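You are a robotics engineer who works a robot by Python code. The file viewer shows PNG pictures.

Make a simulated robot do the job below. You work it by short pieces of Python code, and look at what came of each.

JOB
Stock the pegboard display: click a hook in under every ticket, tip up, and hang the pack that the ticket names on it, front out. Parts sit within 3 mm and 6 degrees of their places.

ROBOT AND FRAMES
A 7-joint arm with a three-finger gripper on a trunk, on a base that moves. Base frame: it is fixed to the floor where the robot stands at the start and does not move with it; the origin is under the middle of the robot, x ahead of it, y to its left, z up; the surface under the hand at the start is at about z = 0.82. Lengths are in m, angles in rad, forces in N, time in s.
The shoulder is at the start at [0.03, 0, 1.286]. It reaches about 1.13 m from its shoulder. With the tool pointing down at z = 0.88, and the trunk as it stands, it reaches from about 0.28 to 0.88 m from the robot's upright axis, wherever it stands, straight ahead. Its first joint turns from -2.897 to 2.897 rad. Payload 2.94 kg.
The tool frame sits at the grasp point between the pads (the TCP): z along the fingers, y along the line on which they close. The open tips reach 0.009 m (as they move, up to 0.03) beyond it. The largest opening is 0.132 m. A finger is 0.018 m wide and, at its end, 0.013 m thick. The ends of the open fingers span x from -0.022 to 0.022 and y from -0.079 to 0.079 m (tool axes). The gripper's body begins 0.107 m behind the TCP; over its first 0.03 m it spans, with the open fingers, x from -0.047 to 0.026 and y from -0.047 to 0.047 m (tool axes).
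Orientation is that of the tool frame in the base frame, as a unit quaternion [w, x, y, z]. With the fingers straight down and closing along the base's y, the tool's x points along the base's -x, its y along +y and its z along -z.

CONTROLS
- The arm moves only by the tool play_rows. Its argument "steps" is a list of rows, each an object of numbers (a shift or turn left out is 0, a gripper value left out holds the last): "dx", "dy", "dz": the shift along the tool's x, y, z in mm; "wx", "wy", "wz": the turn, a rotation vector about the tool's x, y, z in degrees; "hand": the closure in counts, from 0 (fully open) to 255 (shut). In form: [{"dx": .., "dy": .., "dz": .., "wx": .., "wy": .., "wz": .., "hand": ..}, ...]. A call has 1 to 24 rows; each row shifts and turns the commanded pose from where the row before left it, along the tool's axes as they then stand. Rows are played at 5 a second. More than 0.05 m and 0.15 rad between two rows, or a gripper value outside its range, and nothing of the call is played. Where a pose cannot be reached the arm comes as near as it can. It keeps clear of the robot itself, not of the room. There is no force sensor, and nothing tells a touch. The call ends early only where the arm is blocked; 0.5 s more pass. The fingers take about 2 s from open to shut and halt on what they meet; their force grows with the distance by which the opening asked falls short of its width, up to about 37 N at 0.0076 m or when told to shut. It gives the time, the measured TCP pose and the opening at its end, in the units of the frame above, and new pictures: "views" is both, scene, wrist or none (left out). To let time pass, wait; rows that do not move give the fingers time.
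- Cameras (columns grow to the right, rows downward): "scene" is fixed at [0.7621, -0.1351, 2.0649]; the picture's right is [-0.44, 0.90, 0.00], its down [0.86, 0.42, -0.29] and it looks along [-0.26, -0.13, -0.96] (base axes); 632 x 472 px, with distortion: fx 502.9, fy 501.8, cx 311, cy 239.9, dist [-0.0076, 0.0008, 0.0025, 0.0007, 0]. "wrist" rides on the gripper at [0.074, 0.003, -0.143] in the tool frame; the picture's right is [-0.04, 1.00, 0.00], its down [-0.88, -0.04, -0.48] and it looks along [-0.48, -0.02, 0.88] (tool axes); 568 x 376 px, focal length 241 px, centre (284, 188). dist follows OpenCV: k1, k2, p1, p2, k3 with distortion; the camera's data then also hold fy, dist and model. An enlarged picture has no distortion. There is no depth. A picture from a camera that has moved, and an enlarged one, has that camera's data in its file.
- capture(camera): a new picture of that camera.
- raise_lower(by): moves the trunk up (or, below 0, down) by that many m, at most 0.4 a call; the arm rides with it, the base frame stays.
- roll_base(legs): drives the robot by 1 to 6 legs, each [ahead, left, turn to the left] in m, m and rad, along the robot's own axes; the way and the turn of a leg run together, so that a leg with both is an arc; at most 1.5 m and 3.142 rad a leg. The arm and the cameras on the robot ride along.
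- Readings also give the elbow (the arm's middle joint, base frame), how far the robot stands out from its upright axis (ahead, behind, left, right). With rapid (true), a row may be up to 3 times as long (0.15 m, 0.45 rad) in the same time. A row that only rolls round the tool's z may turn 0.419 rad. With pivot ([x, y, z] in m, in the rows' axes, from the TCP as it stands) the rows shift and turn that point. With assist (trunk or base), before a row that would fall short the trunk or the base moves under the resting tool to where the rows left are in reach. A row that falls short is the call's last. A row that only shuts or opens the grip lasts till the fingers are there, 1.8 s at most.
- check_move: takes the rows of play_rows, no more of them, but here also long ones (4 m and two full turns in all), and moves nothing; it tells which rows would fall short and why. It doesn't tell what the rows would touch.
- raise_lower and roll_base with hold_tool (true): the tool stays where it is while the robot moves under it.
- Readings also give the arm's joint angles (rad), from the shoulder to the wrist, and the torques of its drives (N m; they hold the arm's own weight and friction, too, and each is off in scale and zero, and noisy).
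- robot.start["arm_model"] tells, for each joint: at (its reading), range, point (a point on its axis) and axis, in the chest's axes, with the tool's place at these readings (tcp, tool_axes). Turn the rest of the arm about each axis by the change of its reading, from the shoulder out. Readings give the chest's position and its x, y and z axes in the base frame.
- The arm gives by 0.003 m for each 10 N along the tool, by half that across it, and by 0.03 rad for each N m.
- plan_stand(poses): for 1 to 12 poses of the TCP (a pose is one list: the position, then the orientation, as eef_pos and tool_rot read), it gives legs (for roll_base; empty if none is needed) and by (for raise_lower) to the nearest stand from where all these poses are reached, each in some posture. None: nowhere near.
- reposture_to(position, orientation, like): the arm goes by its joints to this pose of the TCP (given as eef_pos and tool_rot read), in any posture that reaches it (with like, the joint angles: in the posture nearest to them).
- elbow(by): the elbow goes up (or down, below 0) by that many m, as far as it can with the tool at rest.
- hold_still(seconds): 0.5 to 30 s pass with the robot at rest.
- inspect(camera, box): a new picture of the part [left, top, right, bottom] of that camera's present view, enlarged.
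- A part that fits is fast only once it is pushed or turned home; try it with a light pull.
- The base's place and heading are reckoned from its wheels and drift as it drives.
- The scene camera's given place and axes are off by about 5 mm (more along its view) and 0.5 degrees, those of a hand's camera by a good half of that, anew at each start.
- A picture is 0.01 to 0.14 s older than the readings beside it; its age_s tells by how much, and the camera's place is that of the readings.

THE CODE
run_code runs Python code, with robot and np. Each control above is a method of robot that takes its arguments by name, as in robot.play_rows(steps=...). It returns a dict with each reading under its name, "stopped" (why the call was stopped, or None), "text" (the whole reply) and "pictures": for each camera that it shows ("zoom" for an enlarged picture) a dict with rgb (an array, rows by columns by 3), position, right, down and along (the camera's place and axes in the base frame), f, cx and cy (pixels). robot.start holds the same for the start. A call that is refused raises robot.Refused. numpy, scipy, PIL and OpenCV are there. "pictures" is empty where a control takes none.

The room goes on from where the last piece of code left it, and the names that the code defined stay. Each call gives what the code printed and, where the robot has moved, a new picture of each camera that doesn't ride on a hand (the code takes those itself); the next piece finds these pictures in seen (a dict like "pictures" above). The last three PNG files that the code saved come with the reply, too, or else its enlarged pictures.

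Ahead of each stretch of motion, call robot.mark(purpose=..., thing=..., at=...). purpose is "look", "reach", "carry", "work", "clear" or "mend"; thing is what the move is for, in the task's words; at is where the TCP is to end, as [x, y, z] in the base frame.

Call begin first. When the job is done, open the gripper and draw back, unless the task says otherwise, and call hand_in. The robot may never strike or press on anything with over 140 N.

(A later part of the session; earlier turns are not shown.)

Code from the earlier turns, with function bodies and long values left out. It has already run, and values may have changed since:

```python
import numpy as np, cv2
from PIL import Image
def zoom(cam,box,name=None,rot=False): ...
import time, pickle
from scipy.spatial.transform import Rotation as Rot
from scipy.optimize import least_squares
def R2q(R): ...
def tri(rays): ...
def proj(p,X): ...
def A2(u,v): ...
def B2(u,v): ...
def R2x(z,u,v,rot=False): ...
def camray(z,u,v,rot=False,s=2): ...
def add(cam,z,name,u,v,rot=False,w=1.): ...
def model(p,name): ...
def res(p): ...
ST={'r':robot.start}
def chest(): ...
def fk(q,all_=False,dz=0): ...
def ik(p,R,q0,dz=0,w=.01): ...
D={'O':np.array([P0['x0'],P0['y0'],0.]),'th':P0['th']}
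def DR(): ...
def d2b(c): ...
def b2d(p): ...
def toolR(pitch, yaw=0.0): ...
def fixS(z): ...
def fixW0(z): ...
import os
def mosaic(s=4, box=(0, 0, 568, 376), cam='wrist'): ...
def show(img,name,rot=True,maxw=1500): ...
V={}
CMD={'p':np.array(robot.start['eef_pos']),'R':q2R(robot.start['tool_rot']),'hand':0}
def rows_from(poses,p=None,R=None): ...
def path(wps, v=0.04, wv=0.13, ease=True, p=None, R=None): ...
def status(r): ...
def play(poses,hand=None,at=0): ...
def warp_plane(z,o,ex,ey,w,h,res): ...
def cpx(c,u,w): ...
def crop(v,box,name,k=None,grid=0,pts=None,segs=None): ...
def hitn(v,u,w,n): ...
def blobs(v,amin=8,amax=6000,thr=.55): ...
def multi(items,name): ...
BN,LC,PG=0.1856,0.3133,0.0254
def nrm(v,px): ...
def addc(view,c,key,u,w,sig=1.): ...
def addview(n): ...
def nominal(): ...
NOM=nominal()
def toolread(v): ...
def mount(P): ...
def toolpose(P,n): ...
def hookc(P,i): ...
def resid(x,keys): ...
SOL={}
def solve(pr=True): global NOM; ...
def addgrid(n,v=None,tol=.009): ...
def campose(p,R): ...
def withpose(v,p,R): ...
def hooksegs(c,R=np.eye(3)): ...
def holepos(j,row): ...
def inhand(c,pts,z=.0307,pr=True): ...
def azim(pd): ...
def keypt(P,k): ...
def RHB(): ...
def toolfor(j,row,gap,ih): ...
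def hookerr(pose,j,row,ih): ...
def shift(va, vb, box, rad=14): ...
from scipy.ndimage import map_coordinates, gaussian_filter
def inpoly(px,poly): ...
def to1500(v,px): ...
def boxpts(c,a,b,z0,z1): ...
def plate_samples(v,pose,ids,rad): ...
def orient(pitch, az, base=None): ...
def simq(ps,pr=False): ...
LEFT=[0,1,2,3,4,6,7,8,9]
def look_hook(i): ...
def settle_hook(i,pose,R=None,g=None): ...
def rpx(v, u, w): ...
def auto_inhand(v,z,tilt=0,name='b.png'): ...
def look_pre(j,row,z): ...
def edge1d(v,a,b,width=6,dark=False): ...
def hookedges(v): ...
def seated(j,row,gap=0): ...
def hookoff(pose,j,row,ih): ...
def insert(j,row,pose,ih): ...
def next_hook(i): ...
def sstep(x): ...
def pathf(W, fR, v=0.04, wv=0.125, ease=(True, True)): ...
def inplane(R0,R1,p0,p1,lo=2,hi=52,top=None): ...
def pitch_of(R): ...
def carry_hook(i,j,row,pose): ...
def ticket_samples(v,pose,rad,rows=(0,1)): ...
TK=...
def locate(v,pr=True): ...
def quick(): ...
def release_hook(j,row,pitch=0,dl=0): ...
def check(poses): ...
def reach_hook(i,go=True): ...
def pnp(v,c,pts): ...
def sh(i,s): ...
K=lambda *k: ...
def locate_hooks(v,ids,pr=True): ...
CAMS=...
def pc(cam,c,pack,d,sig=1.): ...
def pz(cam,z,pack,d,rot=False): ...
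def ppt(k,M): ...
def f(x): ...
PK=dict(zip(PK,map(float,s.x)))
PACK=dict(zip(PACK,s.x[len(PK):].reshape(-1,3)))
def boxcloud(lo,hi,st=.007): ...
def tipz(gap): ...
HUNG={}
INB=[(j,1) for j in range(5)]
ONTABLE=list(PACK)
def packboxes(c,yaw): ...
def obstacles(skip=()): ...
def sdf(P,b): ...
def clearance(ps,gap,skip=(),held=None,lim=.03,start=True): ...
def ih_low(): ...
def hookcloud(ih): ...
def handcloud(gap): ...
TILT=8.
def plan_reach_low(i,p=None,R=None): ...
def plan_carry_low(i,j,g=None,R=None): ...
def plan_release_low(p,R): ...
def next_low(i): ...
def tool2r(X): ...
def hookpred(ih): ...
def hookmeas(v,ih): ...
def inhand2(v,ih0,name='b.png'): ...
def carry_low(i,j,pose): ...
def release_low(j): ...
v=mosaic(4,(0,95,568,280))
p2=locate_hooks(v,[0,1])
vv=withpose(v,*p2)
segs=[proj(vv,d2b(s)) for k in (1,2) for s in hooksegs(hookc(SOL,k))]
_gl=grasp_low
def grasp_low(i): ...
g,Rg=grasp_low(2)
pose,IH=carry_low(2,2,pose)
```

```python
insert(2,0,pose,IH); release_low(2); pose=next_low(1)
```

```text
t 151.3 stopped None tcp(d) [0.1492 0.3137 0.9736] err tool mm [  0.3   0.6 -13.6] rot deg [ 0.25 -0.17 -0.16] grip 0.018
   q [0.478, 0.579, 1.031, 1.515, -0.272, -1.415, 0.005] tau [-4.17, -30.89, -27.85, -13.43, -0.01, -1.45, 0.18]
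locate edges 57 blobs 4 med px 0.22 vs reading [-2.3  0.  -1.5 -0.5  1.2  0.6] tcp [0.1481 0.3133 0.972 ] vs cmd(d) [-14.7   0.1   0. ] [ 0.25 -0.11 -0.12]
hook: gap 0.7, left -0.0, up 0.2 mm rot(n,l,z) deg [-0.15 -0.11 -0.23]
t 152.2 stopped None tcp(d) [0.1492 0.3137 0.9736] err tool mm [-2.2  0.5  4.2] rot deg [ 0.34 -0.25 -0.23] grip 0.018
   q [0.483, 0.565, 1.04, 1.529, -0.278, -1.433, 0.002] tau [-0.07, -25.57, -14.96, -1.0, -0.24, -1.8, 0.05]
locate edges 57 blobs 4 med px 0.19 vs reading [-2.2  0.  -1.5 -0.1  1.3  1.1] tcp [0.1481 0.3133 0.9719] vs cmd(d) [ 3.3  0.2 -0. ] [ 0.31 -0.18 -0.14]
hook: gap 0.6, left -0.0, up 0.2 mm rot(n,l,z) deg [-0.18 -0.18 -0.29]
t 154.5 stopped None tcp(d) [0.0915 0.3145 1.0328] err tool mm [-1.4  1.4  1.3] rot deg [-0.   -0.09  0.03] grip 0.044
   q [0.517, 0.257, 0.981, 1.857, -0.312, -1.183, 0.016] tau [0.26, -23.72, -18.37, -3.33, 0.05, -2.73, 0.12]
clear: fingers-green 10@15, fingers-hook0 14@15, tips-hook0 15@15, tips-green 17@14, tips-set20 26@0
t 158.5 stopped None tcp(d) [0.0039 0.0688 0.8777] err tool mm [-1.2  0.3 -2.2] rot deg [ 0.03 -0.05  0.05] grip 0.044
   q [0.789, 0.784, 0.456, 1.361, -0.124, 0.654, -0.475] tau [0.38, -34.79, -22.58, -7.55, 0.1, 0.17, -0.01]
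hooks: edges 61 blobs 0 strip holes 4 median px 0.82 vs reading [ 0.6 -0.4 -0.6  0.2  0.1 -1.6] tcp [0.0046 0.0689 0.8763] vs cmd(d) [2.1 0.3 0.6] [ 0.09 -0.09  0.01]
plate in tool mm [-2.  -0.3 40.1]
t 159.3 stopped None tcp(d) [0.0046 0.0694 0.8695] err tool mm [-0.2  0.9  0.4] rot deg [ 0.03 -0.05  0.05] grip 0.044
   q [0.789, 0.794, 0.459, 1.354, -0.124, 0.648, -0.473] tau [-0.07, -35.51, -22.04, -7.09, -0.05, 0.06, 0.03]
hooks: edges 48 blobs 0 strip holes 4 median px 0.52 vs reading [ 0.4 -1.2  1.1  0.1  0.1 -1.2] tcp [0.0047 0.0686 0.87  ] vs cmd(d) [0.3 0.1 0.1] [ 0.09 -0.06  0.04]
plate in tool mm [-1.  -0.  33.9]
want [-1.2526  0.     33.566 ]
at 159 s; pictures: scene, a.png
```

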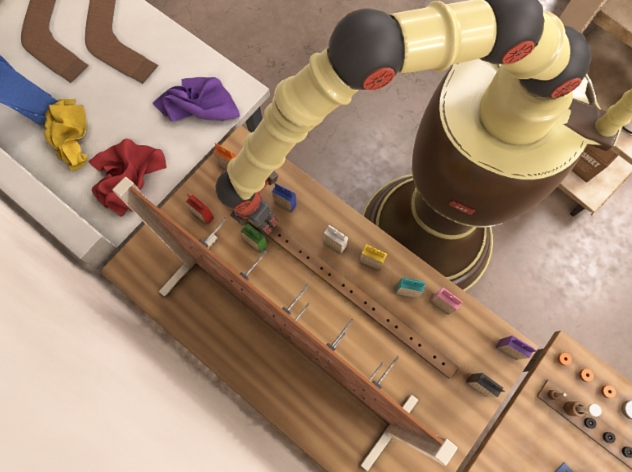

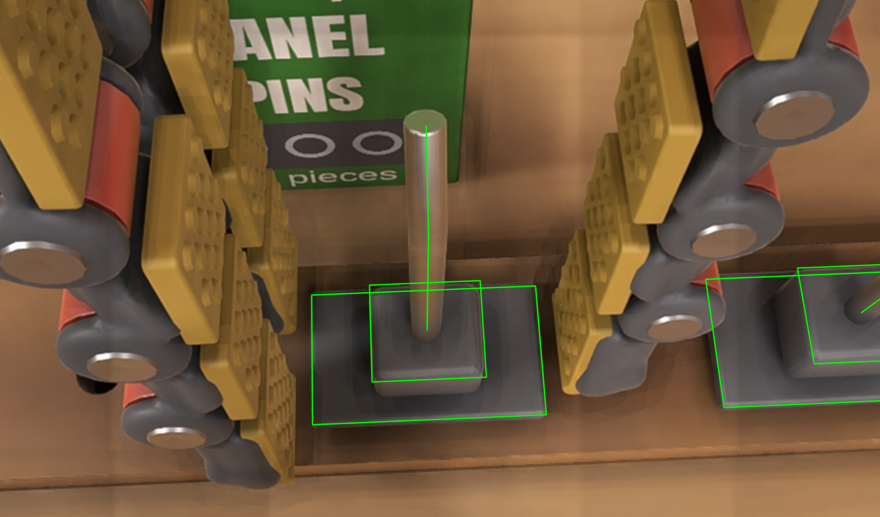

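```python
z=zoom('scene',[215,155,320,235],'a.png'); zz=dict(z); zz['position']=CAMS['s'][0]; zz['right'],zz['down'],zz['along']=CAMS['s'][1].T
p,R=pose; im=np.array(Image.open('a.png'))
for u in proj(zz,handcloud(.044)['camera']@R.T+p)*2+.5: cv2.circle(im,(int(u[0]),int(u[1])),1,(0,255,0),-1)
Image.fromarray(im[:600,300:1000]).save('a.png')
V['g1']=mosaic(3); V['g1']['pose']=pose; show(V['g1'],'b.png',maxw=900)
```

```text
at 159 s; pictures: a.png, b.png
```

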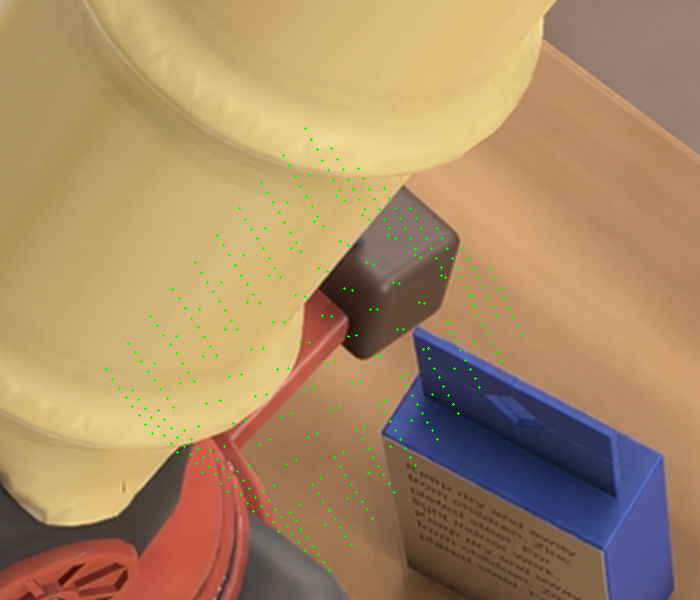

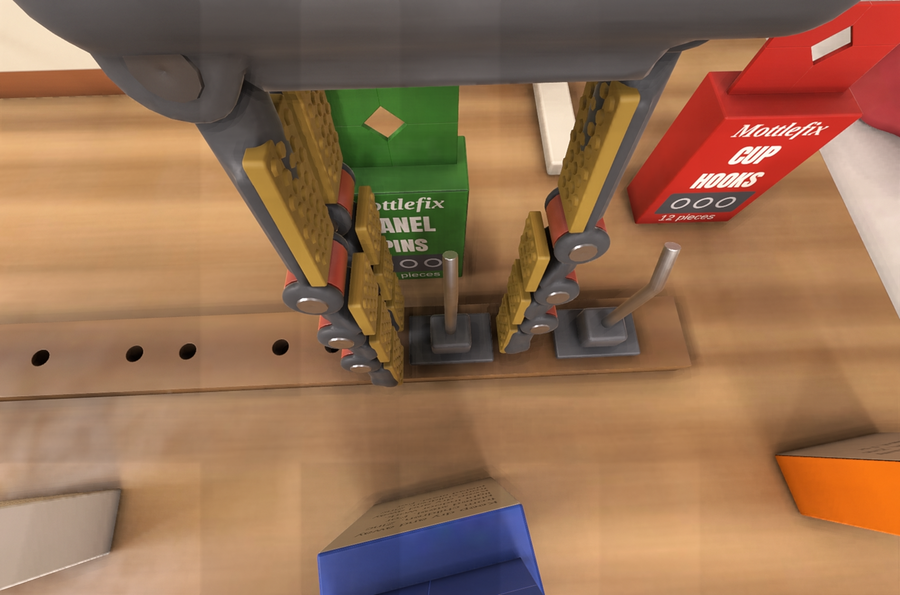

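```python
_hc2=handcloud
def handcloud(gap):
    P=_hc2(gap); P['camera']=boxcloud((.03,-.014,-.172),(.096,.02,-.128)); return P
def plan_carry_low(i,j,g=None,R=None):
    if g is None: g,R=grasp_low(i)
    ih=ih_low(); e,Re=toolfor(j,0,.018,ih); ed=b2d(e); dl=ed[1]-g[1]; P=90+TILT
    ps=[[d2b(g+[0,0,dz]),R,None] for dz in (.004,.014)]
    W=[[*(g+[0,0,.014]),P],[*(g+[0,0,.04]),P-.5],[*(g+[-.002,0,.1]),P-8],[.028,g[1]+.2*dl,1.035,62],[.09,g[1]+.75*dl,1.035,35],[*(ed+[-.003,0,.018]),TILT+6],[*ed,TILT]]
    ps+=pathf(W,inplane(R,Re,P,TILT,lo=13,hi=56,top=(82,P-1)),ease=(False,True)); ps.append([e,Re,None]); return ps
LEFT.remove(1); ps=plan_carry_low(1,1); b=clearance(ps[1:],.018,held=hookcloud(ih_low()),start=False,skip=('strip','table')); LEFT.append(1)
assert b[('camera','white')][0]>.012
pose,IH=carry_low(1,1,pose); os.remove('a.png')
```

```text
clear: camera-white 7@17, held-board 8@16, fingers-green 9@0, tips-green 15@1, tips-board 24@16, wrist-white 27@16, held-green 27@1, tips-hook0 28@0, fingers-hook0 29@0, held-hook0 30@0
Traceback (most recent call last):
  File "code66", line 12, in <module>
    assert b[('camera','white')][0]>.012
           ^^^^^^^^^^^^^^^^^^^^^^^^^^^^^
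AssertionError
at 159 s; pictures: none, as the robot has not moved
```

```python
p,R=pose; U=np.array([(459,237),(385,290),(443,305),(362,358)])+[300,0]; U=(U-.5)/2
def cc_(x,a,b,c): return NOM[0]+NOM[1]@np.array([a*x[0],b*x[1],x[2] if c else x[3]])
def f(x):
    X=np.array([cc_(x,1,-1,0),cc_(x,1,1,0),cc_(x,1,-1,1),cc_(x,1,1,1)]); return np.r_[(proj(zz,X@R.T+p)+x[4:6]-U).ravel(),x[4:6]/3]
s=least_squares(f,[.014,.011,-.002,-.026,0,0],x_scale=[.001]*4+[1,1]); print(s.x,s.fun.round(1))
C=np.array([cc_(s.x,a,b,c) for a in(-1,1) for b in(-1,1) for c in(0,1)]); print(C)
```

```text
[ 0.0109  0.0108 -0.0015 -0.0226  0.1226  0.1869] [ 0.1 -1.1 -0.3  1.  -1.7 -1.   1.9  1.   0.   0.1]
[[ 0.0936 -0.0072 -0.1577]
 [ 0.0836 -0.0076 -0.1391]
 [ 0.0747 -0.008  -0.168 ]
 [ 0.0647 -0.0084 -0.1494]
 [ 0.0927  0.0145 -0.1577]
 [ 0.0827  0.0141 -0.1392]
 [ 0.0738  0.0137 -0.168 ]
 [ 0.0637  0.0133 -0.1494]]
at 159 s; pictures: none, as the robot has not moved
```

```python
CAMC=np.vstack([boxcloud((-.012,-.012,-.024),(.012,.012,0),.004)@NOM[1].T+NOM[0],boxcloud((.03,-.01,-.172),(.072,.014,-.152))])
def handcloud(gap):
    P=_hc2(gap); P['camera']=CAMC; return P
LEFT.remove(1); ps=plan_carry_low(1,1); b=clearance(ps[1:],.018,held=hookcloud(ih_low()),start=False,skip=('strip','table')); LEFT.append(1)
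assert b[('camera','white')][0]>.012
pose,IH=carry_low(1,1,pose); os.remove('a.png')
```

```text
clear: held-board 8@16, fingers-green 9@0, tips-green 15@1, camera-white 20@17, tips-board 24@16, wrist-white 27@16, held-green 27@1, tips-hook0 28@0, fingers-hook0 29@0, held-hook0 30@0
clear: camera-white 20@15, wrist-white 27@14, tips-green 28@0
t 160.7 stopped None tcp(d) [0.0041 0.0695 0.8697] err tool mm [0.3 1.  0.3] rot deg [-0.08  0.08  0.16] grip 0.0178
   q [0.789, 0.794, 0.457, 1.354, -0.124, 0.651, -0.475] tau [-0.15, -35.18, -22.21, -7.15, 0.03, 0.13, 0.06]
t 164.9 stopped None tcp(d) [0.1289 0.2106 0.9723] err tool mm [ 0.2 -1.1 -2.3] rot deg [ 0.25 -0.09  0.08] grip 0.0178
   q [0.733, 0.616, 0.969, 1.524, -0.522, -1.405, 0.017] tau [0.24, -28.57, -18.54, -3.56, 0.09, -2.77, 0.11]
locate edges 49 blobs 9 med px 0.19 vs reading [-1.   0.8 -0.   1.   2.1  1.8] tcp [0.1289 0.2115 0.9716] vs cmd(d) [-2.3 -0.2 -0.6] [0.27 0.08 0.19]
in hand [-2.13 -0.15 33.86] change mm [-1.13 -0.15 -0.01] deg [ 0.15 -0.14 -0.01]
hook: gap 19.9, left -0.5, up 0.4 mm rot(n,l,z) deg [ 0.09 -0.   -0.34]
at 165 s; pictures: scene, b.png
```

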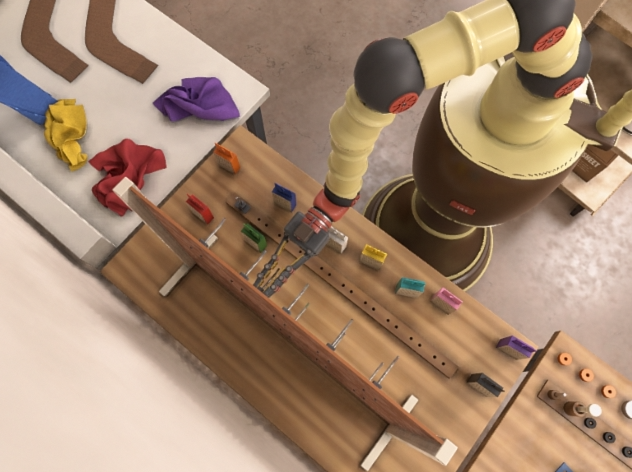

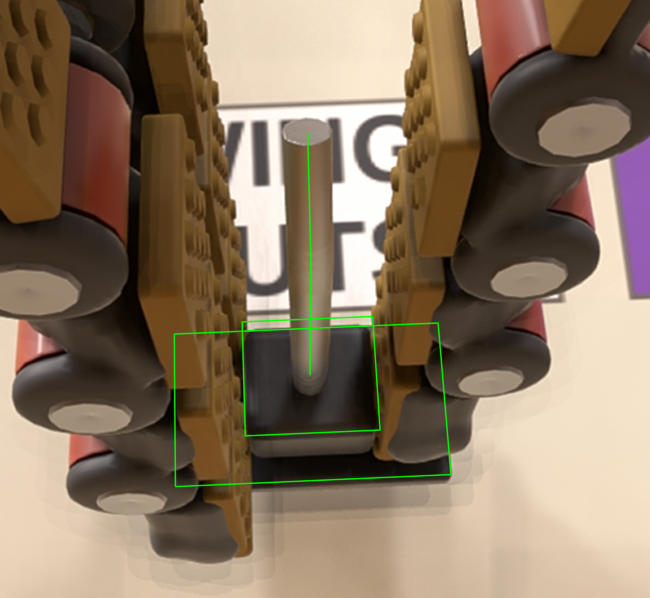

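```python
insert(1,0,pose,IH); release_low(1); pose=next_low(0)
```

```text
t 166.9 stopped None tcp(d) [0.149  0.2116 0.9735] err tool mm [ -0.1  -0.2 -13.9] rot deg [-0.25 -0.11 -0.26] grip 0.0178
   q [0.705, 0.635, 0.962, 1.463, -0.504, -1.358, 0.037] tau [-6.52, -33.5, -27.96, -13.43, 0.13, -2.02, 0.23]
locate edges 46 blobs 8 med px 0.27 vs reading [-1.2  0.  -1.1  1.5  0.2  1.5] tcp [0.1484 0.2119 0.9716] vs cmd(d) [-14.4   0.1   0.1] [-0.02 -0.05 -0.16]
hook: gap 0.4, left 0.1, up 0.3 mm rot(n,l,z) deg [-0.16 -0.05  0.05]
t 167.9 stopped None tcp(d) [0.1489 0.2116 0.9735] err tool mm [-2.6 -0.3  3.5] rot deg [-0.08 -0.19 -0.24] grip 0.0178
   q [0.712, 0.621, 0.97, 1.475, -0.511, -1.372, 0.031] tau [-0.03, -26.57, -16.0, -2.23, -0.05, -1.88, 0.02]
locate edges 45 blobs 7 med px 0.27 vs reading [-1.1  0.2 -1.1 -0.1  0.5  0.7] tcp [0.1484 0.2119 0.9716] vs cmd(d) [3.3 0.1 0.1] [-0.05 -0.09 -0.22]
hook: gap 0.4, left 0.1, up 0.3 mm rot(n,l,z) deg [-0.21 -0.09  0.08]
t 170.4 stopped None tcp(d) [0.0915 0.211  1.033 ] err tool mm [-1.9 -0.9  0.8] rot deg [ 0.29 -0.03 -0.17] grip 0.0442
   q [0.764, 0.319, 0.925, 1.777, -0.579, -1.126, 0.065] tau [0.09, -25.51, -19.11, -4.11, 0.26, -2.72, 0.04]
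clear: fingers-green 22@15, tips-set10 25@0
t 174.2 stopped None tcp(d) [ 0.0051 -0.0031  0.8773] err tool mm [-2.5 -1.7 -1.9] rot deg [ 0.18  0.06 -0.28] grip 0.0442
   q [0.874, 0.834, 0.469, 1.194, -0.131, 0.75, -0.569] tau [-0.58, -36.84, -23.43, -8.15, 0.08, 0.03, -0.02]
hooks: edges 25 blobs 0 strip holes 4 median px 0.22 vs reading [ 1.5 -0.5  0.2  2.  -0.1 -2.3] tcp [ 0.0063 -0.003   0.8772] vs cmd(d) [ 3.9 -1.6  1.5] [ 0.37  0.02 -0.39]
plate in tool mm [-0.4  1.8 41.2]
t 175.0 stopped None tcp(d) [0.0034 0.0003 0.8702] err tool mm [ 1.   1.7 -0.1] rot deg [-0.33 -0.12  0.14] grip 0.0442
   q [0.878, 0.841, 0.475, 1.196, -0.119, 0.738, -0.572] tau [-0.41, -36.69, -23.33, -8.28, -0.09, 0.02, 0.06]
hooks: edges 18 blobs 0 strip holes 4 median px 0.2 vs reading [ 0.8 -1.6 -0.3  0.4 -0.  -2.2] tcp [ 0.0038 -0.0013  0.8696] vs cmd(d) [-0.5  0.2 -0.3] [-0.21 -0.14  0.06]
plate in tool mm [-1.7 -0.3 33.4]
want [-1.2526  0.     33.566 ]
at 175 s; pictures: scene, a.png
```

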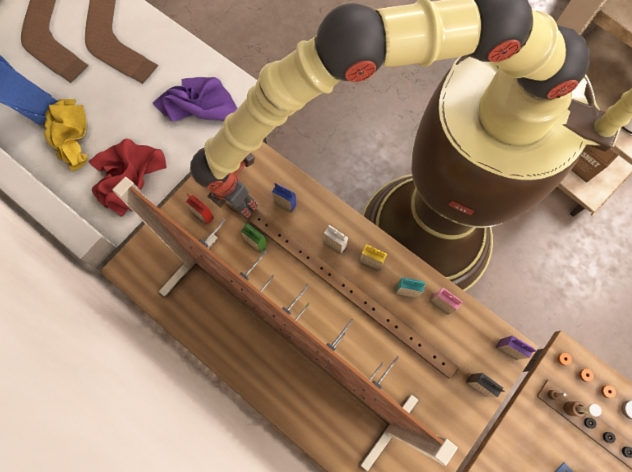

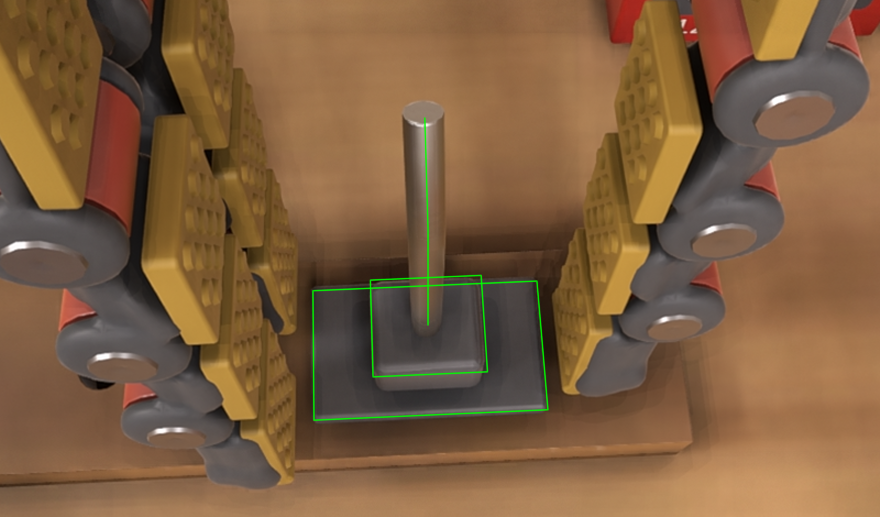

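```python
LEFT.remove(0); ps=plan_carry_low(0,0); b=clearance(ps[1:],.018,held=hookcloud(ih_low()),start=False,skip=('strip','table','board')); LEFT.append(0)
assert min(v[0] for v in b.values())>.012
pose,IH=carry_low(0,0,pose); os.remove('a.png')
```

```text
clear: wrist-blue 28@16, fingers-green 28@16, camera-blue 30@16
clear: wrist-blue 28@14, fingers-green 28@14, camera-blue 30@14
t 176.4 stopped None tcp(d) [0.003  0.0005 0.8701] err tool mm [1.4 1.9 0. ] rot deg [-0.33 -0.12  0.14] grip 0.018
   q [0.878, 0.843, 0.473, 1.194, -0.119, 0.744, -0.572] tau [-0.11, -36.95, -23.41, -8.12, -0.01, 0.1, 0.03]
t 180.5 stopped None tcp(d) [0.1294 0.1102 0.9751] err tool mm [-2.6  0.1 -2.1] rot deg [-0.01 -0.38  0.34] grip 0.018
   q [0.922, 0.667, 0.913, 1.408, -0.73, -1.323, 0.106] tau [0.06, -30.41, -19.73, -4.99, 0.29, -2.74, 0.1]
locate edges 30 blobs 4 med px 0.2 vs reading [-0.9 -0.3 -2.2  0.2  0.1 -0. ] tcp [0.129  0.1096 0.9721] vs cmd(d) [-2.2 -0.5 -0.1] [ 0.09 -0.27  0.31]
in hand [-2.45 -0.14 33.39] change mm [-0.78 -0.14 -0.01] deg [ 0.29 -0.02 -0.02]
hook: gap 20.2, left -0.7, up 1.4 mm rot(n,l,z) deg [ 0.15 -0.15 -0.61]
at 180 s; pictures: scene, b.png
```

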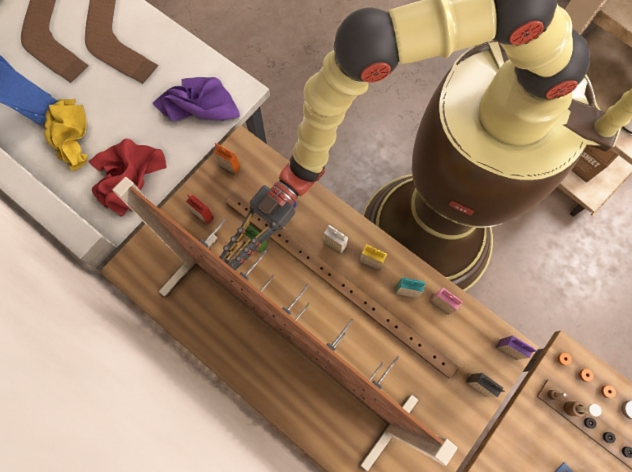

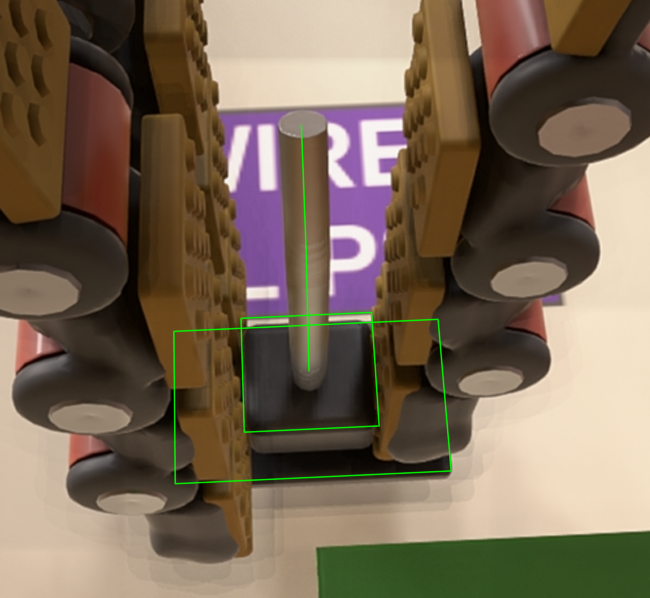

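```python
b=clearance([list(toolfor(0,0,0,IH))],.018,skip=('board',),start=False,lim=.05); assert min(v[0] for v in b.values())>.012
insert(0,0,pose,IH); os.remove('a.png')
pickle.dump((SOL,D,CMD,TK,PK,PACK),open('state.pkl','wb'))
TARGET=dict(pink=(0,1),black=(1,1),teal=(2,1),yellow=(3,1),red=(4,1),purple=(0,0),white=(1,0),green=(2,0),orange=(3,0),blue=(4,0))
GAPP=.055; PADC=tipz(GAPP)-.009; print(tipz(GAPP))
def Rz(a): return Rot.from_euler('z',a).as_matrix()
def pack_in_tool(th):
    # pack frame (origin bottom centre, x to its back, z up) in the tool frame for the planned grip
    Rt=DR().T@toolR(th); tcp=np.array([.001,0,.048])-Rt[:,2]*PADC; return -Rt.T@tcp,Rt.T
def tool_for_pack(c,Rp,pit):
    R=DR()@Rp@pit[1].T; return d2b(c)-R@pit[0],R
def grasp_pack(k,th): return tool_for_pack([*PACK[k][:2],PK['zt']],Rz(PACK[k][2]),pack_in_tool(th))
RODN=dict(block=BN-.004-SOL['bh'],knee=BN-.004-SOL['kz'],tip=BN-.004-SOL['tz']); print(RODN)
def hole_at(k,n,dz,pit):
    h=holepos(*TARGET[k]); return tool_for_pack([n,h[1],h[2]+dz-PK['hz']],np.eye(3),pit)
for th in (40,48,55):
  print('pitch',th)
  for dz in (0,.19):
    out=[]
    for k in TARGET:
        q,e=ik(*grasp_pack(k,th),np.array([.3,.6,.9,1.7,0,-.8,0]),dz=dz); q2,e2=ik(*hole_at(k,.147,0,pack_in_tool(th)),np.array([.3,.3,.8,1.7,0,-.5,0]),dz=dz)
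        out.append('%s %.2f/%.2f>%.2f/%.2f%s'%(k,q[4],q[5],q2[4],q2[5],'!' if e+e2>.002 else ''))
    print('  dz',dz,'; '.join(out))
  for k in ('pink','teal','yellow','purple','white'):
    p,R=grasp_pack(k,th); r=robot.plan_stand(poses=[[*map(float,p),*map(float,R2q(R))]]); print('  ',k,r['text'].replace('\n',' '))
```

```text
clear: body-green 27@0, wrist-blue 28@0, fingers-green 30@0, camera-green 39@0, camera-blue 46@0
t 181.4 stopped None tcp(d) [0.1367 0.1094 0.9717] err tool mm [-0.8 -0.6  0.3] rot deg [ 0.19  0.51 -0.16] grip 0.018
   q [0.915, 0.677, 0.902, 1.395, -0.733, -1.302, 0.112] tau [-0.61, -31.81, -19.68, -4.6, 0.46, -2.78, 0.03]
locate edges 30 blobs 4 med px 0.15 vs reading [-1.3 -0.1 -0.7 -0.2 -0.1  0.9] tcp [0.1364 0.1092 0.9705] vs cmd(d) [ 0.2 -0.7 -0.5] [ 0.19  0.46 -0.08]
hook: gap 12.8, left -0.9, up -0.6 mm rot(n,l,z) deg [-0.11  0.46 -0.18]
t 183.0 stopped None tcp(d) [0.1498 0.1105 0.9723] err tool mm [  0.5   0.7 -13.4] rot deg [ 0.09 -0.05 -0.03] grip 0.018
   q [0.89, 0.705, 0.887, 1.36, -0.712, -1.288, 0.126] tau [-9.0, -35.64, -29.04, -13.88, 0.7, -2.68, 0.17]
locate edges 29 blobs 4 med px 0.23 vs reading [-1.5 -0.3 -1.4  1.1 -0.4  0. ] tcp [0.1488 0.11   0.971 ] vs cmd(d) [-14.4   0.1   0.1] [ 0.22 -0.08 -0.05]
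hook: gap 0.4, left -0.1, up 0.3 mm rot(n,l,z) deg [-0.08 -0.08 -0.21]
t 183.9 stopped None tcp(d) [0.1498 0.1105 0.9723] err tool mm [-1.9  0.5  4.1] rot deg [ 0.34 -0.13 -0.08] grip 0.018
   q [0.899, 0.689, 0.895, 1.375, -0.717, -1.302, 0.119] tau [-0.48, -30.49, -17.24, -2.86, -0.49, -2.72, -0.03]
locate edges 28 blobs 4 med px 0.22 vs reading [-1.5 -0.  -1.5 -0.4  0.   1.1] tcp [0.1487 0.1101 0.971 ] vs cmd(d) [3.3 0.2 0. ] [ 0.26 -0.11 -0.05]
hook: gap 0.5, left 0.0, up 0.3 mm rot(n,l,z) deg [-0.09 -0.11 -0.25]
0.028189999199871973
{'block': 0.16658615088671572, 'knee': 0.12344017155370351, 'tip': 0.10931545558072642}
pitch 40
  dz 0 pink 0.57/-1.19>-1.20/-0.50; black 0.85/-0.86>-0.86/-0.46; teal -0.56/-1.18>-0.47/-0.40; yellow -0.63/-1.16>0.01/-0.37; red -1.28/-0.70>0.49/-0.41; purple 0.92/-0.95>-0.83/-0.66; white -0.66/-1.07>-0.55/-0.69; green -0.89/-0.79>-0.27/-0.71; orange -1.68/-0.85>0.01/-0.72; blue -1.27/-0.87>0.29/-0.71
  dz 0.19 pink 0.55/-1.26>-0.84/-0.65; black 0.79/-0.93>-0.56/-0.67; teal -0.55/-1.25>-0.28/-0.70; yellow -0.61/-1.23>0.01/-0.71; red -1.21/-0.72>0.29/-0.70; purple 0.86/-1.01>-0.72/-0.75; white -0.63/-1.15>-0.48/-0.81; green -0.82/-0.86>-0.24/-0.87; orange -1.61/-0.85>0.00/-0.89; blue -1.20/-0.90>0.25/-0.87
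   pink legs: [] by: 0.0
   teal legs: [] by: 0.0
   yellow legs: [] by: 0.0
   purple legs: [] by: 0.0
   white legs: [] by: 0.0
pitch 48
  dz 0 pink 0.49/-1.00>-1.56/-0.39; black 0.85/-0.68>-1.19/-0.30; teal -0.48/-0.99>-0.70/-0.23; yellow -0.54/-0.98>0.03/-0.14; red -1.44/-0.56>0.73/-0.23; purple 0.87/-0.78>-0.95/-0.48; white -0.60/-0.89>-0.62/-0.49; green -0.93/-0.62>-0.31/-0.50; orange -1.77/-0.72>0.01/-0.50; blue -1.26/-0.71>0.32/-0.50
  dz 0.19 pink 0.46/-1.11>-0.97/-0.47; black 0.75/-0.77>-0.64/-0.48; teal -0.45/-1.10>-0.32/-0.49; yellow -0.51/-1.08>0.01/-0.49; red -1.31/-0.57>0.33/-0.49; purple 0.79/-0.86>-0.77/-0.57; white -0.55/-0.99>-0.49/-0.62; green -0.81/-0.69>-0.24/-0.67; orange -1.66/-0.71>0.01/-0.68; blue -1.14/-0.75>0.25/-0.67
   pink legs: [] by: 0.0
   teal legs: [] by: 0.0
   yellow legs: [] by: 0.0
   purple legs: [] by: 0.0
   white legs: [] by: 0.0
pitch 55
  dz 0 pink 0.44/-0.83>-2.06/-0.36; black 0.89/-0.53>-1.84/-0.23; teal -0.43/-0.81>-1.48/-0.12; yellow -0.48/-0.81>-0.08/0.06; red -1.67/-0.46>1.50/-0.13; purple 0.86/-0.62>-1.15/-0.35; white -0.56/-0.71>-0.75/-0.34; green -1.01/-0.47>-0.38/-0.32; orange -1.89/-0.62>0.01/-0.31; blue -1.27/-0.58>0.40/-0.33
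  dz 0.19 pink 0.39/-0.96>-1.19/-0.34; black 0.74/-0.62>-0.78/-0.33; teal -0.38/-0.95>-0.40/-0.31; yellow -0.43/-0.94>0.01/-0.29; red -1.48/-0.46>0.42/-0.31; purple 0.73/-0.72>-0.86/-0.42; white -0.49/-0.84>-0.53/-0.46; green -0.83/-0.54>-0.25/-0.49; orange -1.74/-0.59>0.01/-0.50; blue -1.09/-0.63>0.27/-0.49
   pink legs: [] by: 0.0
   teal legs: [] by: 0.0
   yellow legs: [] by: 0.0
   purple legs: [] by: 0.0
   white legs: [] by: 0.0
at 184 s; pictures: scene, 1384_zoom.png, 1385_zoom.png, 1386_zoom.png
```

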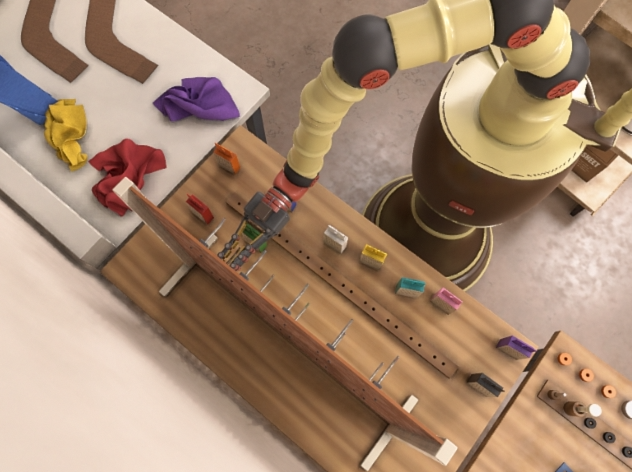

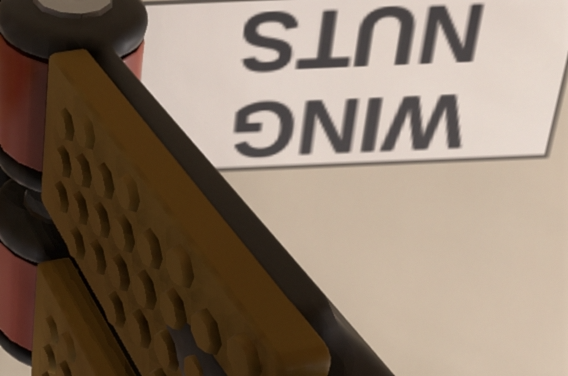

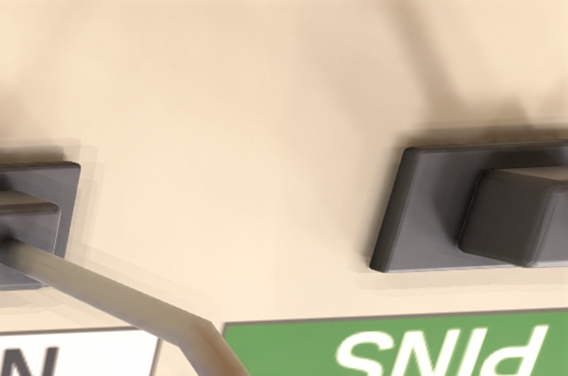

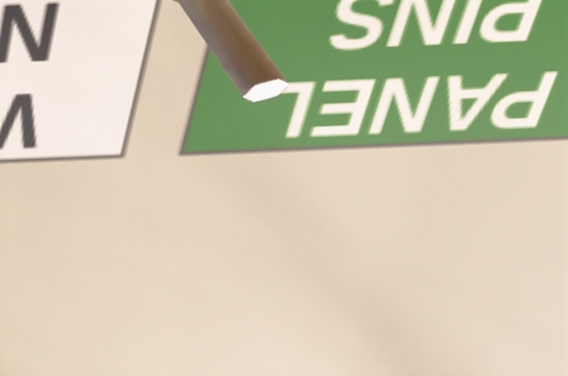

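```python
TH=42.; PIT=pack_in_tool(TH); OPEN=100; NH=.146
def packcloud(pit): return np.vstack([boxcloud((-PK['a'],-PK['b'],0),(PK['a'],PK['b'],PK['h'])),boxcloud((-.001,-PK['tb'],PK['h']),(.001,PK['tb'],PK['ht']))])@pit[1].T+pit[0]
def yaw_of(R): y=DR().T@R[:,1]; return np.degrees(np.arctan2(-y[0],y[1]))
def freeR(R0,R1):
    d0=Rot.from_matrix(toolR(pitch2(R0),yaw_of(R0)).T@R0).as_rotvec(); d1=Rot.from_matrix(toolR(pitch2(R1),yaw_of(R1)).T@R1).as_rotvec()
    return lambda x,u: toolR(x[3],x[4])@Rot.from_rotvec(d0*(1-sstep(u*4))+d1*sstep(u*4-3)).as_matrix()
def pitch2(R): return np.degrees(np.arcsin(-R[2,2]))
def wp(p,R): return [*b2d(p),pitch2(R),yaw_of(R)]
def plan_reach_pack(k,p=None,R=None):
    p=CMD['p'] if p is None else p; R=CMD['R'] if R is None else R
    g,Rg=grasp_pack(k,TH); G=np.array(wp(g,Rg)); c=np.array(wp(p,R)); back=np.array([-np.cos(PACK[k][2]),-np.sin(PACK[k][2]),0,0,0])
    a=G+[0,0,.10,0,0]+back*.004; mid=(c+a)/2; mid[0]=min(mid[0],.04); mid[2]=max(mid[2],1.02); mid[1]=c[1]+.6*(a[1]-c[1])
    W=[c,mid,a,G+[0,0,.05,0,0]+back*.001,G+[0,0,.012,0,0]]
    ps=pathf(W,freeR(R,Rg),v=.042); ps.append([ps[-1][0],ps[-1][1],None]); return ps
NPRE=RODN['tip']-.014
def plan_carry_pack(k,p=None,R=None,pit=None):
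    pit=pit or PIT
    if p is None: p,R=grasp_pack(k,TH)
    e,Re=hole_at(k,NPRE,.008,pit); E=np.array(wp(e,Re)); G=np.array(wp(p,R)); row=TARGET[k][1]
    a=G+[0,0,.05,0,0]; b=G+[.005,.06*(E[1]-G[1]),.135,0,0]; b[0]=min(b[0],.055)
    if row: m=(b+E)/2; m[0]=min(m[0]+.01,.045); m[2]=1.1; m[1]=b[1]+.65*(E[1]-b[1]); f=E+[-.022,0,0,0,0]; W=[G,a,b,m,f,E]
    else: m=b.copy(); m[0]=.04; m[1]=b[1]+.8*(E[1]-b[1]); m[2]=b[2]-.01; m[3:]=E[3:]; f=E+[-.018,0,.006,0,0]; W=[G,a,b,m,f,E]
    ps=pathf(W,freeR(R,Re),v=.04); ps.append([e,Re,None]); return ps
def plan_leave_pack(p,R):
    c=b2d(p); return path([(d2b(c+[-.03,0,.012]),R),(d2b(c+[-.085,0,.035]),R)],v=.035,p=p,R=R)
ORDER=['blue','black','white','green','yellow','teal','pink','orange','purple','red']
INB.append((0,0)); sv=list(ONTABLE); p,R=plan_release_low(CMD['p'],CMD['R'])[-1][:2]
for k in ORDER:
    print('---',k); ps=plan_reach_pack(k,p,R); ps2=ps+[list(grasp_pack(k,TH))]; clearance(ps2,.08,start=False,lim=.025); n1=len(ps)
    ONTABLE.remove(k); ps=plan_carry_pack(k); clearance(ps[2:],.055,held=packcloud(PIT),start=False,skip=('table',),lim=.025)
    p,R=hole_at(k,NH,-.003,PIT); HUNG[k]=np.array([NH,holepos(*TARGET[k])[1],holepos(*TARGET[k])[2]-.0037-PK['hz']]); ps3=plan_leave_pack(p,R); clearance([[p,R]]+ps3,.08,start=False,lim=.025); p,R=ps3[-1][:2]; print('rows',n1,len(ps))
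ONTABLE[:]=sv; HUNG.clear(); INB.remove((0,0))
for k in ('pink','teal','yellow','purple','white','orange'):
    g,Rg=grasp_pack(k,TH); ps=[[CMD['p']+[0,0,.08],CMD['R']],[g+[0,0,.14],Rg],[g,Rg]]; print(k,robot.check_move(steps=rows_from(ps))['text'])
```

```text
--- blue
clear: tips-blue 13@7, fingers-blue 13@8
clear: held-set40 9@14, tips-set40 21@12
clear: tips-blue 13@1, fingers-blue 13@0, tips-board 19@0
rows 10 18
--- black
clear: body-purple 2@11, fingers-purple 6@11, tips-black 13@9, fingers-black 13@10
clear: held-set11 9@16
clear: tips-black 13@0, fingers-black 13@0, tips-board 19@0
rows 11 20
--- white
clear: fingers-yellow 12@8, tips-white 13@9, fingers-white 13@8, tips-yellow 20@7
clear: held-set10 9@7
clear: tips-white 13@0, fingers-white 13@0, tips-board 19@0
rows 10 11
--- green
clear: tips-green 13@6, fingers-green 13@7
clear: held-set20 9@10
clear: tips-green 13@1, fingers-green 13@0, fingers-white 13@0, tips-board 19@0, tips-white 21@0
rows 9 13
--- yellow
clear: tips-yellow 13@7, fingers-yellow 13@8
clear: held-set31 9@8
clear: tips-yellow 13@1, fingers-yellow 13@1, tips-board 19@0
rows 10 12
--- teal
clear: fingers-pink 3@11, tips-pink 8@9, tips-teal 13@8, fingers-teal 13@9
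clear: held-set21 9@9
clear: tips-teal 13@1, fingers-teal 13@0, fingers-yellow 13@1, fingers-black 13@0, tips-board 19@0, tips-yellow 21@1, tips-black 21@0
rows 11 13
--- pink
clear: tips-pink 13@11, fingers-pink 13@11
clear: held-set01 9@15
clear: tips-pink 13@2, fingers-pink 13@1, fingers-black 13@0, tips-board 19@0, tips-black 21@0
rows 13 19
--- orange
clear: tips-orange 13@11, fingers-orange 13@12
clear: held-set30 9@16, tips-set30 20@14
clear: tips-orange 13@1, fingers-orange 13@1, fingers-blue 13@0, fingers-green 13@0, tips-board 19@0, tips-blue 21@1, tips-green 21@0
rows 13 20
--- purple
clear: tips-purple 13@11, fingers-purple 13@11
clear: held-set00 9@19, tips-set10 24@16
clear: tips-purple 13@1, fingers-purple 13@0, fingers-white 13@0, tips-board 19@0, tips-white 21@0
rows 14 23
--- red
clear: tips-red 13@7, fingers-red 13@8
clear: held-set41 9@17
clear: tips-red 13@1, fingers-red 13@0, fingers-yellow 13@0, tips-board 19@0, tips-yellow 21@0
rows 10 21
pink every row is in reach
teal every row is in reach
yellow every row is in reach
purple every row is in reach
white every row is in reach
orange every row is in reach
at 184 s; pictures: scene
```

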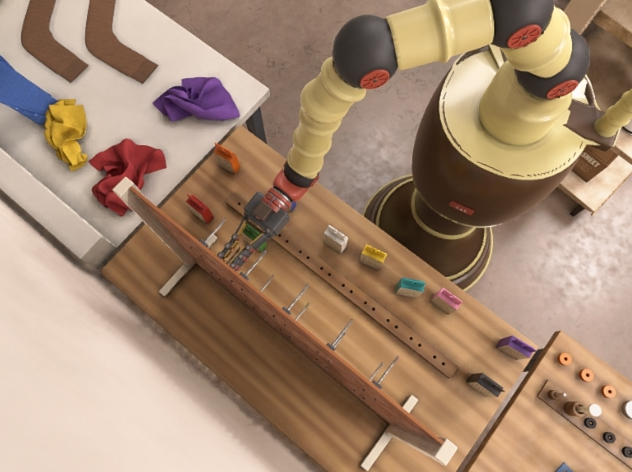

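```python
for gap in (.08,.07):
    for k in ('pink','teal'):
        print(k,gap,end=' '); g,Rg=grasp_pack(k,TH); clearance([[g+[0,0,z],Rg] for z in np.arange(.1,-.001,-.01)],gap,start=False,lim=.025)
ORDER=['blue','purple','green','yellow','teal','orange','pink','white','black','red']
INB.append((0,0)); sv=list(ONTABLE); p,R=plan_release_low(CMD['p'],CMD['R'])[-1][:2]
for k in ORDER:
    print(k,end=' '); ps=plan_reach_pack(k,p,R); ps2=ps+[list(grasp_pack(k,TH))]; clearance(ps2,.074,start=False,lim=.02,skip=(k,))
    ONTABLE.remove(k); ps=plan_carry_pack(k); clearance(ps,.055,held=packcloud(PIT),start=False,skip=('table','set%d%d'%TARGET[k]),lim=.02)
    p,R=hole_at(k,NH,-.003,PIT); HUNG[k]=np.array([NH,holepos(*TARGET[k])[1],holepos(*TARGET[k])[2]-.0037-PK['hz']]); p,R=plan_leave_pack(p,R)[-1][:2]
ONTABLE[:]=sv; HUNG.clear(); INB.remove((0,0))
```

```text
pink 0.08 clear: fingers-teal 9@9, tips-teal 11@8, tips-pink 13@8, fingers-pink 13@9
teal 0.08 clear: fingers-pink 3@10, tips-pink 8@8, tips-teal 13@8, fingers-teal 13@9, fingers-yellow 13@10
pink 0.07 clear: tips-pink 8@8, fingers-pink 8@10, fingers-teal 13@9, tips-teal 15@8
teal 0.07 clear: fingers-pink 7@10, fingers-teal 8@8, tips-teal 8@7, tips-pink 13@9, fingers-yellow 18@10
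blue clear: 
clear: 
purple clear: 
clear: held-green -2@20, fingers-green 8@20, tips-green 12@20
green clear: 
clear: 
yellow clear: fingers-white 17@8
clear: 
teal clear: fingers-pink 5@11, tips-pink 11@9
clear: fingers-pink 16@0
orange clear: 
clear: 
pink clear: 
clear: 
white clear: 
clear: 
black clear: 
clear: 
red clear: 
clear:
at 184 s; pictures: none, as the robot has not moved
```

```python
ORDER=['blue','pink','green','yellow','purple','orange','teal','black','white','red']; OPEN=112
def packedges():
    a,b,h,tb,ht,tt,hz,hy,hv=[PK[k] for k in 'a b h tb ht tt hz hy hv'.split()]; E=[]
    # (A,B,outward direction,kind)
    E.append(((-tt,-tb,ht),(-tt,tb,ht),(0,0,1),'tab'))
    for s in(-1,1):
        E.append(((-tt,s*tb,h+.008),(-tt,s*tb,ht),(0,s,0),'tab')); E.append(((-a,s*b,0),(-a,s*b,h),(0,s,0),'side'))
        for t in(-1,1): E.append(((0,s*hy,hz),(0,0,hz+t*hv),(0,-s,-t),'hole'))
    E.append(((-a,-b,0),(-a,b,0),(0,0,-1),'bot'))
    return [(np.array(A,float),np.array(B,float),np.array(o,float),k) for A,B,o,k in E]
def pack_samples(v,c,R,rad,kinds):
    # c,R: pack pose in the camera frame
    im=v.get('_p')
    if im is None: im=v['_p']=gaussian_filter(np.log(v['rgb'].astype(np.float32)+25),(.8,.8,0))
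    H,W=im.shape[:2]; pj=lambda X:(lambda Y:np.array([v['cx'],v['cy']])+v['f']*Y[:,:2]/Y[:,2:])(np.atleast_2d(X)@R.T+c); out=[]; eye=-R.T@c
    for A,B,o,kind in packedges():
        if kind not in kinds: continue
        A,B=A.copy(),B.copy()
        if kind=='hole': A[0]=B[0]=PK['tt']*(1 if o@(eye-(A+B)/2)>0 else -1)
        if kind=='tab' and o@(eye-(A+B)/2)>0: A[0]=B[0]=PK['tt']
        if kind=='side' and o@(eye-(A+B)/2)>0: continue
        for t in (np.linspace(.3,.7,5) if kind=='hole' else np.linspace(.1,.9,12)):
            X=A+t*(B-A); u,ut,uo=pj(np.array([X,X+(B-A)*.01,X+o*.001])); r=min(rad,.004*v['f']/np.linalg.norm(c)) if kind=='hole' else rad
            if not(r+8<u[0]<W-r-8 and r+8<u[1]<H-r-8): continue
            d=(ut-u)/np.linalg.norm(ut-u); n=np.array([-d[1],d[0]]); n*=np.sign(n@(uo-u)); s=np.arange(-r,r+.01,.5)
            pr=sum(np.stack([map_coordinates(im[...,ch],[u[1]+s*n[1]+e*d[1],u[0]+s*n[0]+e*d[0]],order=1) for ch in range(3)],1) for e in(-2,0,2))/3
            g=np.linalg.norm(np.gradient(pr,axis=0),axis=1); g=np.convolve(g,np.ones(3)/3,'same')
            pk=[i for i in range(4,len(s)-4) if g[i]>=g[i-1] and g[i]>=g[i+1] and g[i]>max(.025,.6*g.max())]
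            if not pk: continue
            i=pk[0]; w=np.clip(g[i-3:i+4]-g[i]*.5,0,None); out.append((X,n,nrm(v,u+n*(s[i-3:i+4]@w/w.sum())),kind))
    return out
def fit_pack(v,pit0,sig,name='b.png',r0=28):
    mp,mR=mount(SOL); k=v['f']/964; x=np.zeros(6); ctr=np.array([0,0,.05])
    def mk(x):
        R=pit0[1]@Rot.from_rotvec(x[3:]).as_matrix(); return pit0[0]+pit0[1]@(ctr+x[:3])-R@ctr,R
    def cam(x): c,R=mk(x); return (c-mp)@mR,mR.T@R
    for rad,kinds in ((r0*k,('tab','hole')),(12*k,('tab','hole','bot','side')),(7*k,('tab','hole','bot','side')),(5*k,('tab','hole','bot','side'))):
        S=pack_samples(v,*cam(x),rad,kinds); X=np.array([s[0] for s in S]); N=np.array([s[1] for s in S]); U=np.array([s[2] for s in S])
        def f(x):
            c,R=cam(x); Y=X@R.T+c; return np.r_[((Y[:,:2]/Y[:,2:]-U)*N).sum(1)*964/1.5,x/sig]
        s=least_squares(f,x,x_scale=.001,loss='soft_l1',f_scale=.7); x=s.x
    v.pop('_p'); r=s.fun[:len(S)]*1.5; K_=np.array([q[3] for q in S])
    print('pack fit',{q:(int((K_==q).sum()),float(np.median(r[K_==q]).round(1))) for q in set(K_)},'med',np.median(np.abs(r)).round(2),'shift mm',(x[:3]*1000).round(1),'deg',np.degrees(x[3:]).round(2))
    c,R=cam(x); pj=lambda X:(lambda Y:np.array([v['cx'],v['cy']])+v['f']*Y[:,:2]/Y[:,2:])(np.atleast_2d(X)@R.T+c)
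    segs=[pj(np.array([A,B])) for A,B,o,q in packedges()]; P=np.vstack(segs); H,W=v['rgb'].shape[:2]; lo=np.array([W-1,H-1])-P.max(0)-[130*k,50*k]; hi=np.array([W-1,H-1])-P.min(0)+[130*k,50*k]
    if name: crop(v,(*lo,*hi),name,k=.85/k,segs=segs)
    return mk(x)
def packworld(k): return d2b([*PACK[k][:2],PK['zt']]),DR()@Rz(PACK[k][2])
def look_pack(k):
    v=mosaic(4,(214,55,356,335)); V['cur']=v; p,R=toolread(v); c,Rp=packworld(k)
    pit=fit_pack(v,(R.T@(c-p),R.T@Rp),np.array([.002,.002,.0015,.003,.003,.012]))
    R2=Rp@pit[1].T; p2=c-R2@pit[0]
    # keep the hand's own turn as read, and move the pack's estimate instead
    Rw=R@pit[1]; yaw=np.arctan2(*(DR().T@Rw)[[1,0],0]); cw=b2d(p+R@pit[0]); print('pack seen at',cw,round(np.degrees(yaw),1),'fitted earlier',PACK[k][:2],round(np.degrees(PACK[k][2]),1),'vs cmd',((p-CMD['p'])@DR()*1000).round(1))
    return (p,R),cw,yaw
def reach_pack(k):
    ps=plan_reach_pack(k); ps[0][2]=OPEN; b=clearance(ps,.074,lim=.02,skip=(k,)); check(ps)
    assert all(v[0]>.008 for v in b.values())
    robot.mark(purpose='reach',thing='pack '+NAME[k],at=[float(x) for x in grasp_pack(k,TH)[0]]); play(ps)
    return look_pack(k)
NAME=dict(pink='COTTER PINS',black='HEX NUTS',teal='HOSE CLAMPS',yellow='WALL PLUGS',red='CUP HOOKS',purple='WIRE CLIPS',white='WING NUTS',green='PANEL PINS',orange='LOCK WASHERS',blue='SCREW EYES')
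release_low(0); seen_=reach_pack('blue')
```

```text
t 186.4 stopped None tcp(d) [0.0905 0.1107 1.0321] err tool mm [-1.1  0.7 -0.4] rot deg [ 0.1  -0.37 -0.17] grip 0.044
   q [0.958, 0.396, 0.867, 1.649, -0.82, -1.07, 0.173] tau [0.16, -28.12, -20.31, -5.2, 0.49, -2.7, 0.04]
clear: 
t 189.0 stopped None tcp(d) [-0.0931  0.0757  0.8931] err tool mm [ 0.1  0.5 -0.6] rot deg [ 0.16 -0.42 -0.21] grip 0.0742
   q [1.286, 0.518, 0.857, 1.667, -1.314, -0.82, 0.115] tau [-0.42, -26.8, -18.11, -2.77, 0.34, -2.05, 0.13]
pack fit {np.str_('side'): (24, -0.8), np.str_('bot'): (12, 0.5), np.str_('hole'): (20, 1.9), np.str_('tab'): (36, 0.1)} med 0.6 shift mm [-0.1  0.5 -0.8] deg [ 0.02 -0.11  0.12]
pack seen at [-0.0795  0.078   0.8191] 9.4 fitted earlier [-0.0794  0.0774] 9.3 vs cmd [ 0.1  0.8 -0.5]
at 189 s; pictures: scene, b.png
```

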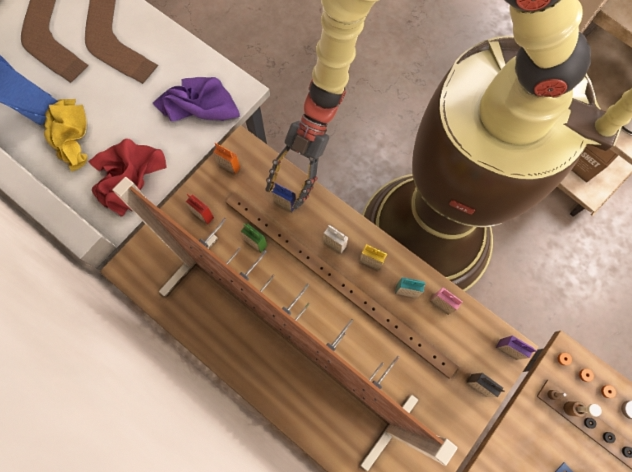

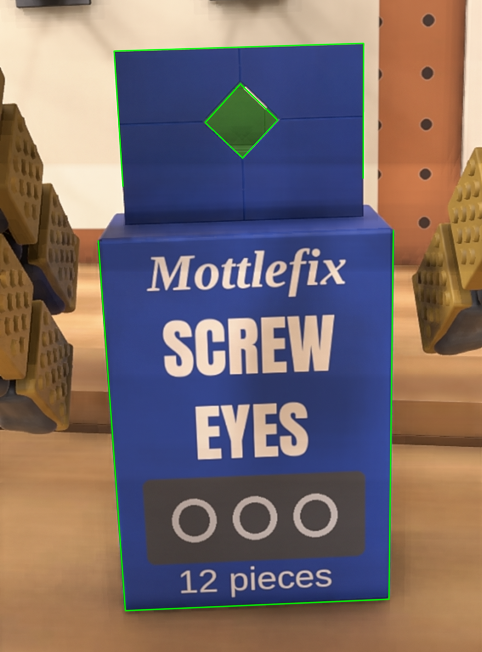

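```python
PK['hy']=PK['hv']=.0075
def take_pack(k,seen_):
    pose,cw,yaw=seen_; CMD['p'],CMD['R']=pose; g,Rg=tool_for_pack(cw,Rz(yaw),PIT)
    play([[g+[0,0,.005],Rg,None],[g,Rg,None],[g,Rg,157],[g,Rg,None]])
    w=ST['r']['grip_width']
    if not .051<w<.0565: raise RuntimeError('grip')
def carry_pack(k):
    ONTABLE.remove(k); ps=plan_carry_pack(k,CMD['p'],CMD['R']); b=clearance(ps,.055,held=packcloud(PIT),skip=('table',),lim=.02)
    try:
        assert all(v[0]>.007 for v in b.values()); check(ps)
    except Exception: ONTABLE.append(k); raise
    robot.mark(purpose='carry',thing='pack '+NAME[k],at=[float(x) for x in hole_at(k,NH,-.0035,PIT)[0]]); play(ps)
    return look_held(k)
def holeerr(k,pose,pit):
    p,R=pose; c=b2d(p+R@(pit[0]+pit[1]@[0,0,PK['hz']])); h=holepos(*TARGET[k]); rv=Rot.from_matrix(DR().T@R@pit[1]).as_rotvec(degrees=True)
    print('hole n %.4f, left %.1f, above rod %.1f mm'%(c[0],(c[1]-h[1])*1000,(c[2]-h[2])*1000),'pack turn(n,l,z)',rv.round(1)); return c-[0,h[1],h[2]]
def look_held(k,pit0=None):
    v=mosaic(4,(0,45,568,320)); V['cur']=v; pose=locate(v); pit=fit_pack(v,pit0 or PIT,np.array([.003,.001,.003,.01,.03,.01])); holeerr(k,pose,pit); return pose,pit
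take_pack('blue',seen_); pose,pit=carry_pack('blue'); show(V['cur'],'a.png',maxw=1300)
```

```text
t 191.4 stopped None tcp(d) [-0.0926  0.0751  0.8802] err tool mm [-0.1 -0.7 -0.3] rot deg [0.1  0.2  0.06] grip 0.0548
   q [1.283, 0.546, 0.859, 1.646, -1.314, -0.812, 0.117] tau [-0.06, -26.21, -16.95, -2.04, 0.14, -1.43, 0.14]
clear: held-set40 9@16
t 196.3 stopped None tcp(d) [0.0825 0.5164 0.9382] err tool mm [-0.  -0.1  0.6] rot deg [ 0.06  0.18 -0.  ] grip 0.0548
   q [-0.047, 0.258, 1.021, 1.714, 0.298, -0.696, -0.056] tau [-0.6, -25.0, -19.48, -4.46, 0.12, -2.3, 0.1]
locate edges 55 blobs 2 med px 0.13 vs reading [-0.6 -0.2 -1.2 -0.4  0.3  1.3] tcp [0.0824 0.5164 0.9375] vs cmd(d) [ 0.3 -0.1 -1. ] [0.06 0.17 0.1 ]
pack fit {np.str_('side'): (24, 1.1), np.str_('bot'): (12, -0.3), np.str_('hole'): (20, 0.6), np.str_('tab'): (31, 0.1)} med 0.35 shift mm [ 0.3 -0.1  0.3] deg [0.05 1.03 0.39]
hole n 0.0969, left -0.3, above rod 7.2 mm pack turn(n,l,z) [0.1 1.2 0.3]
at 196 s; pictures: scene, b.png, a.png
```

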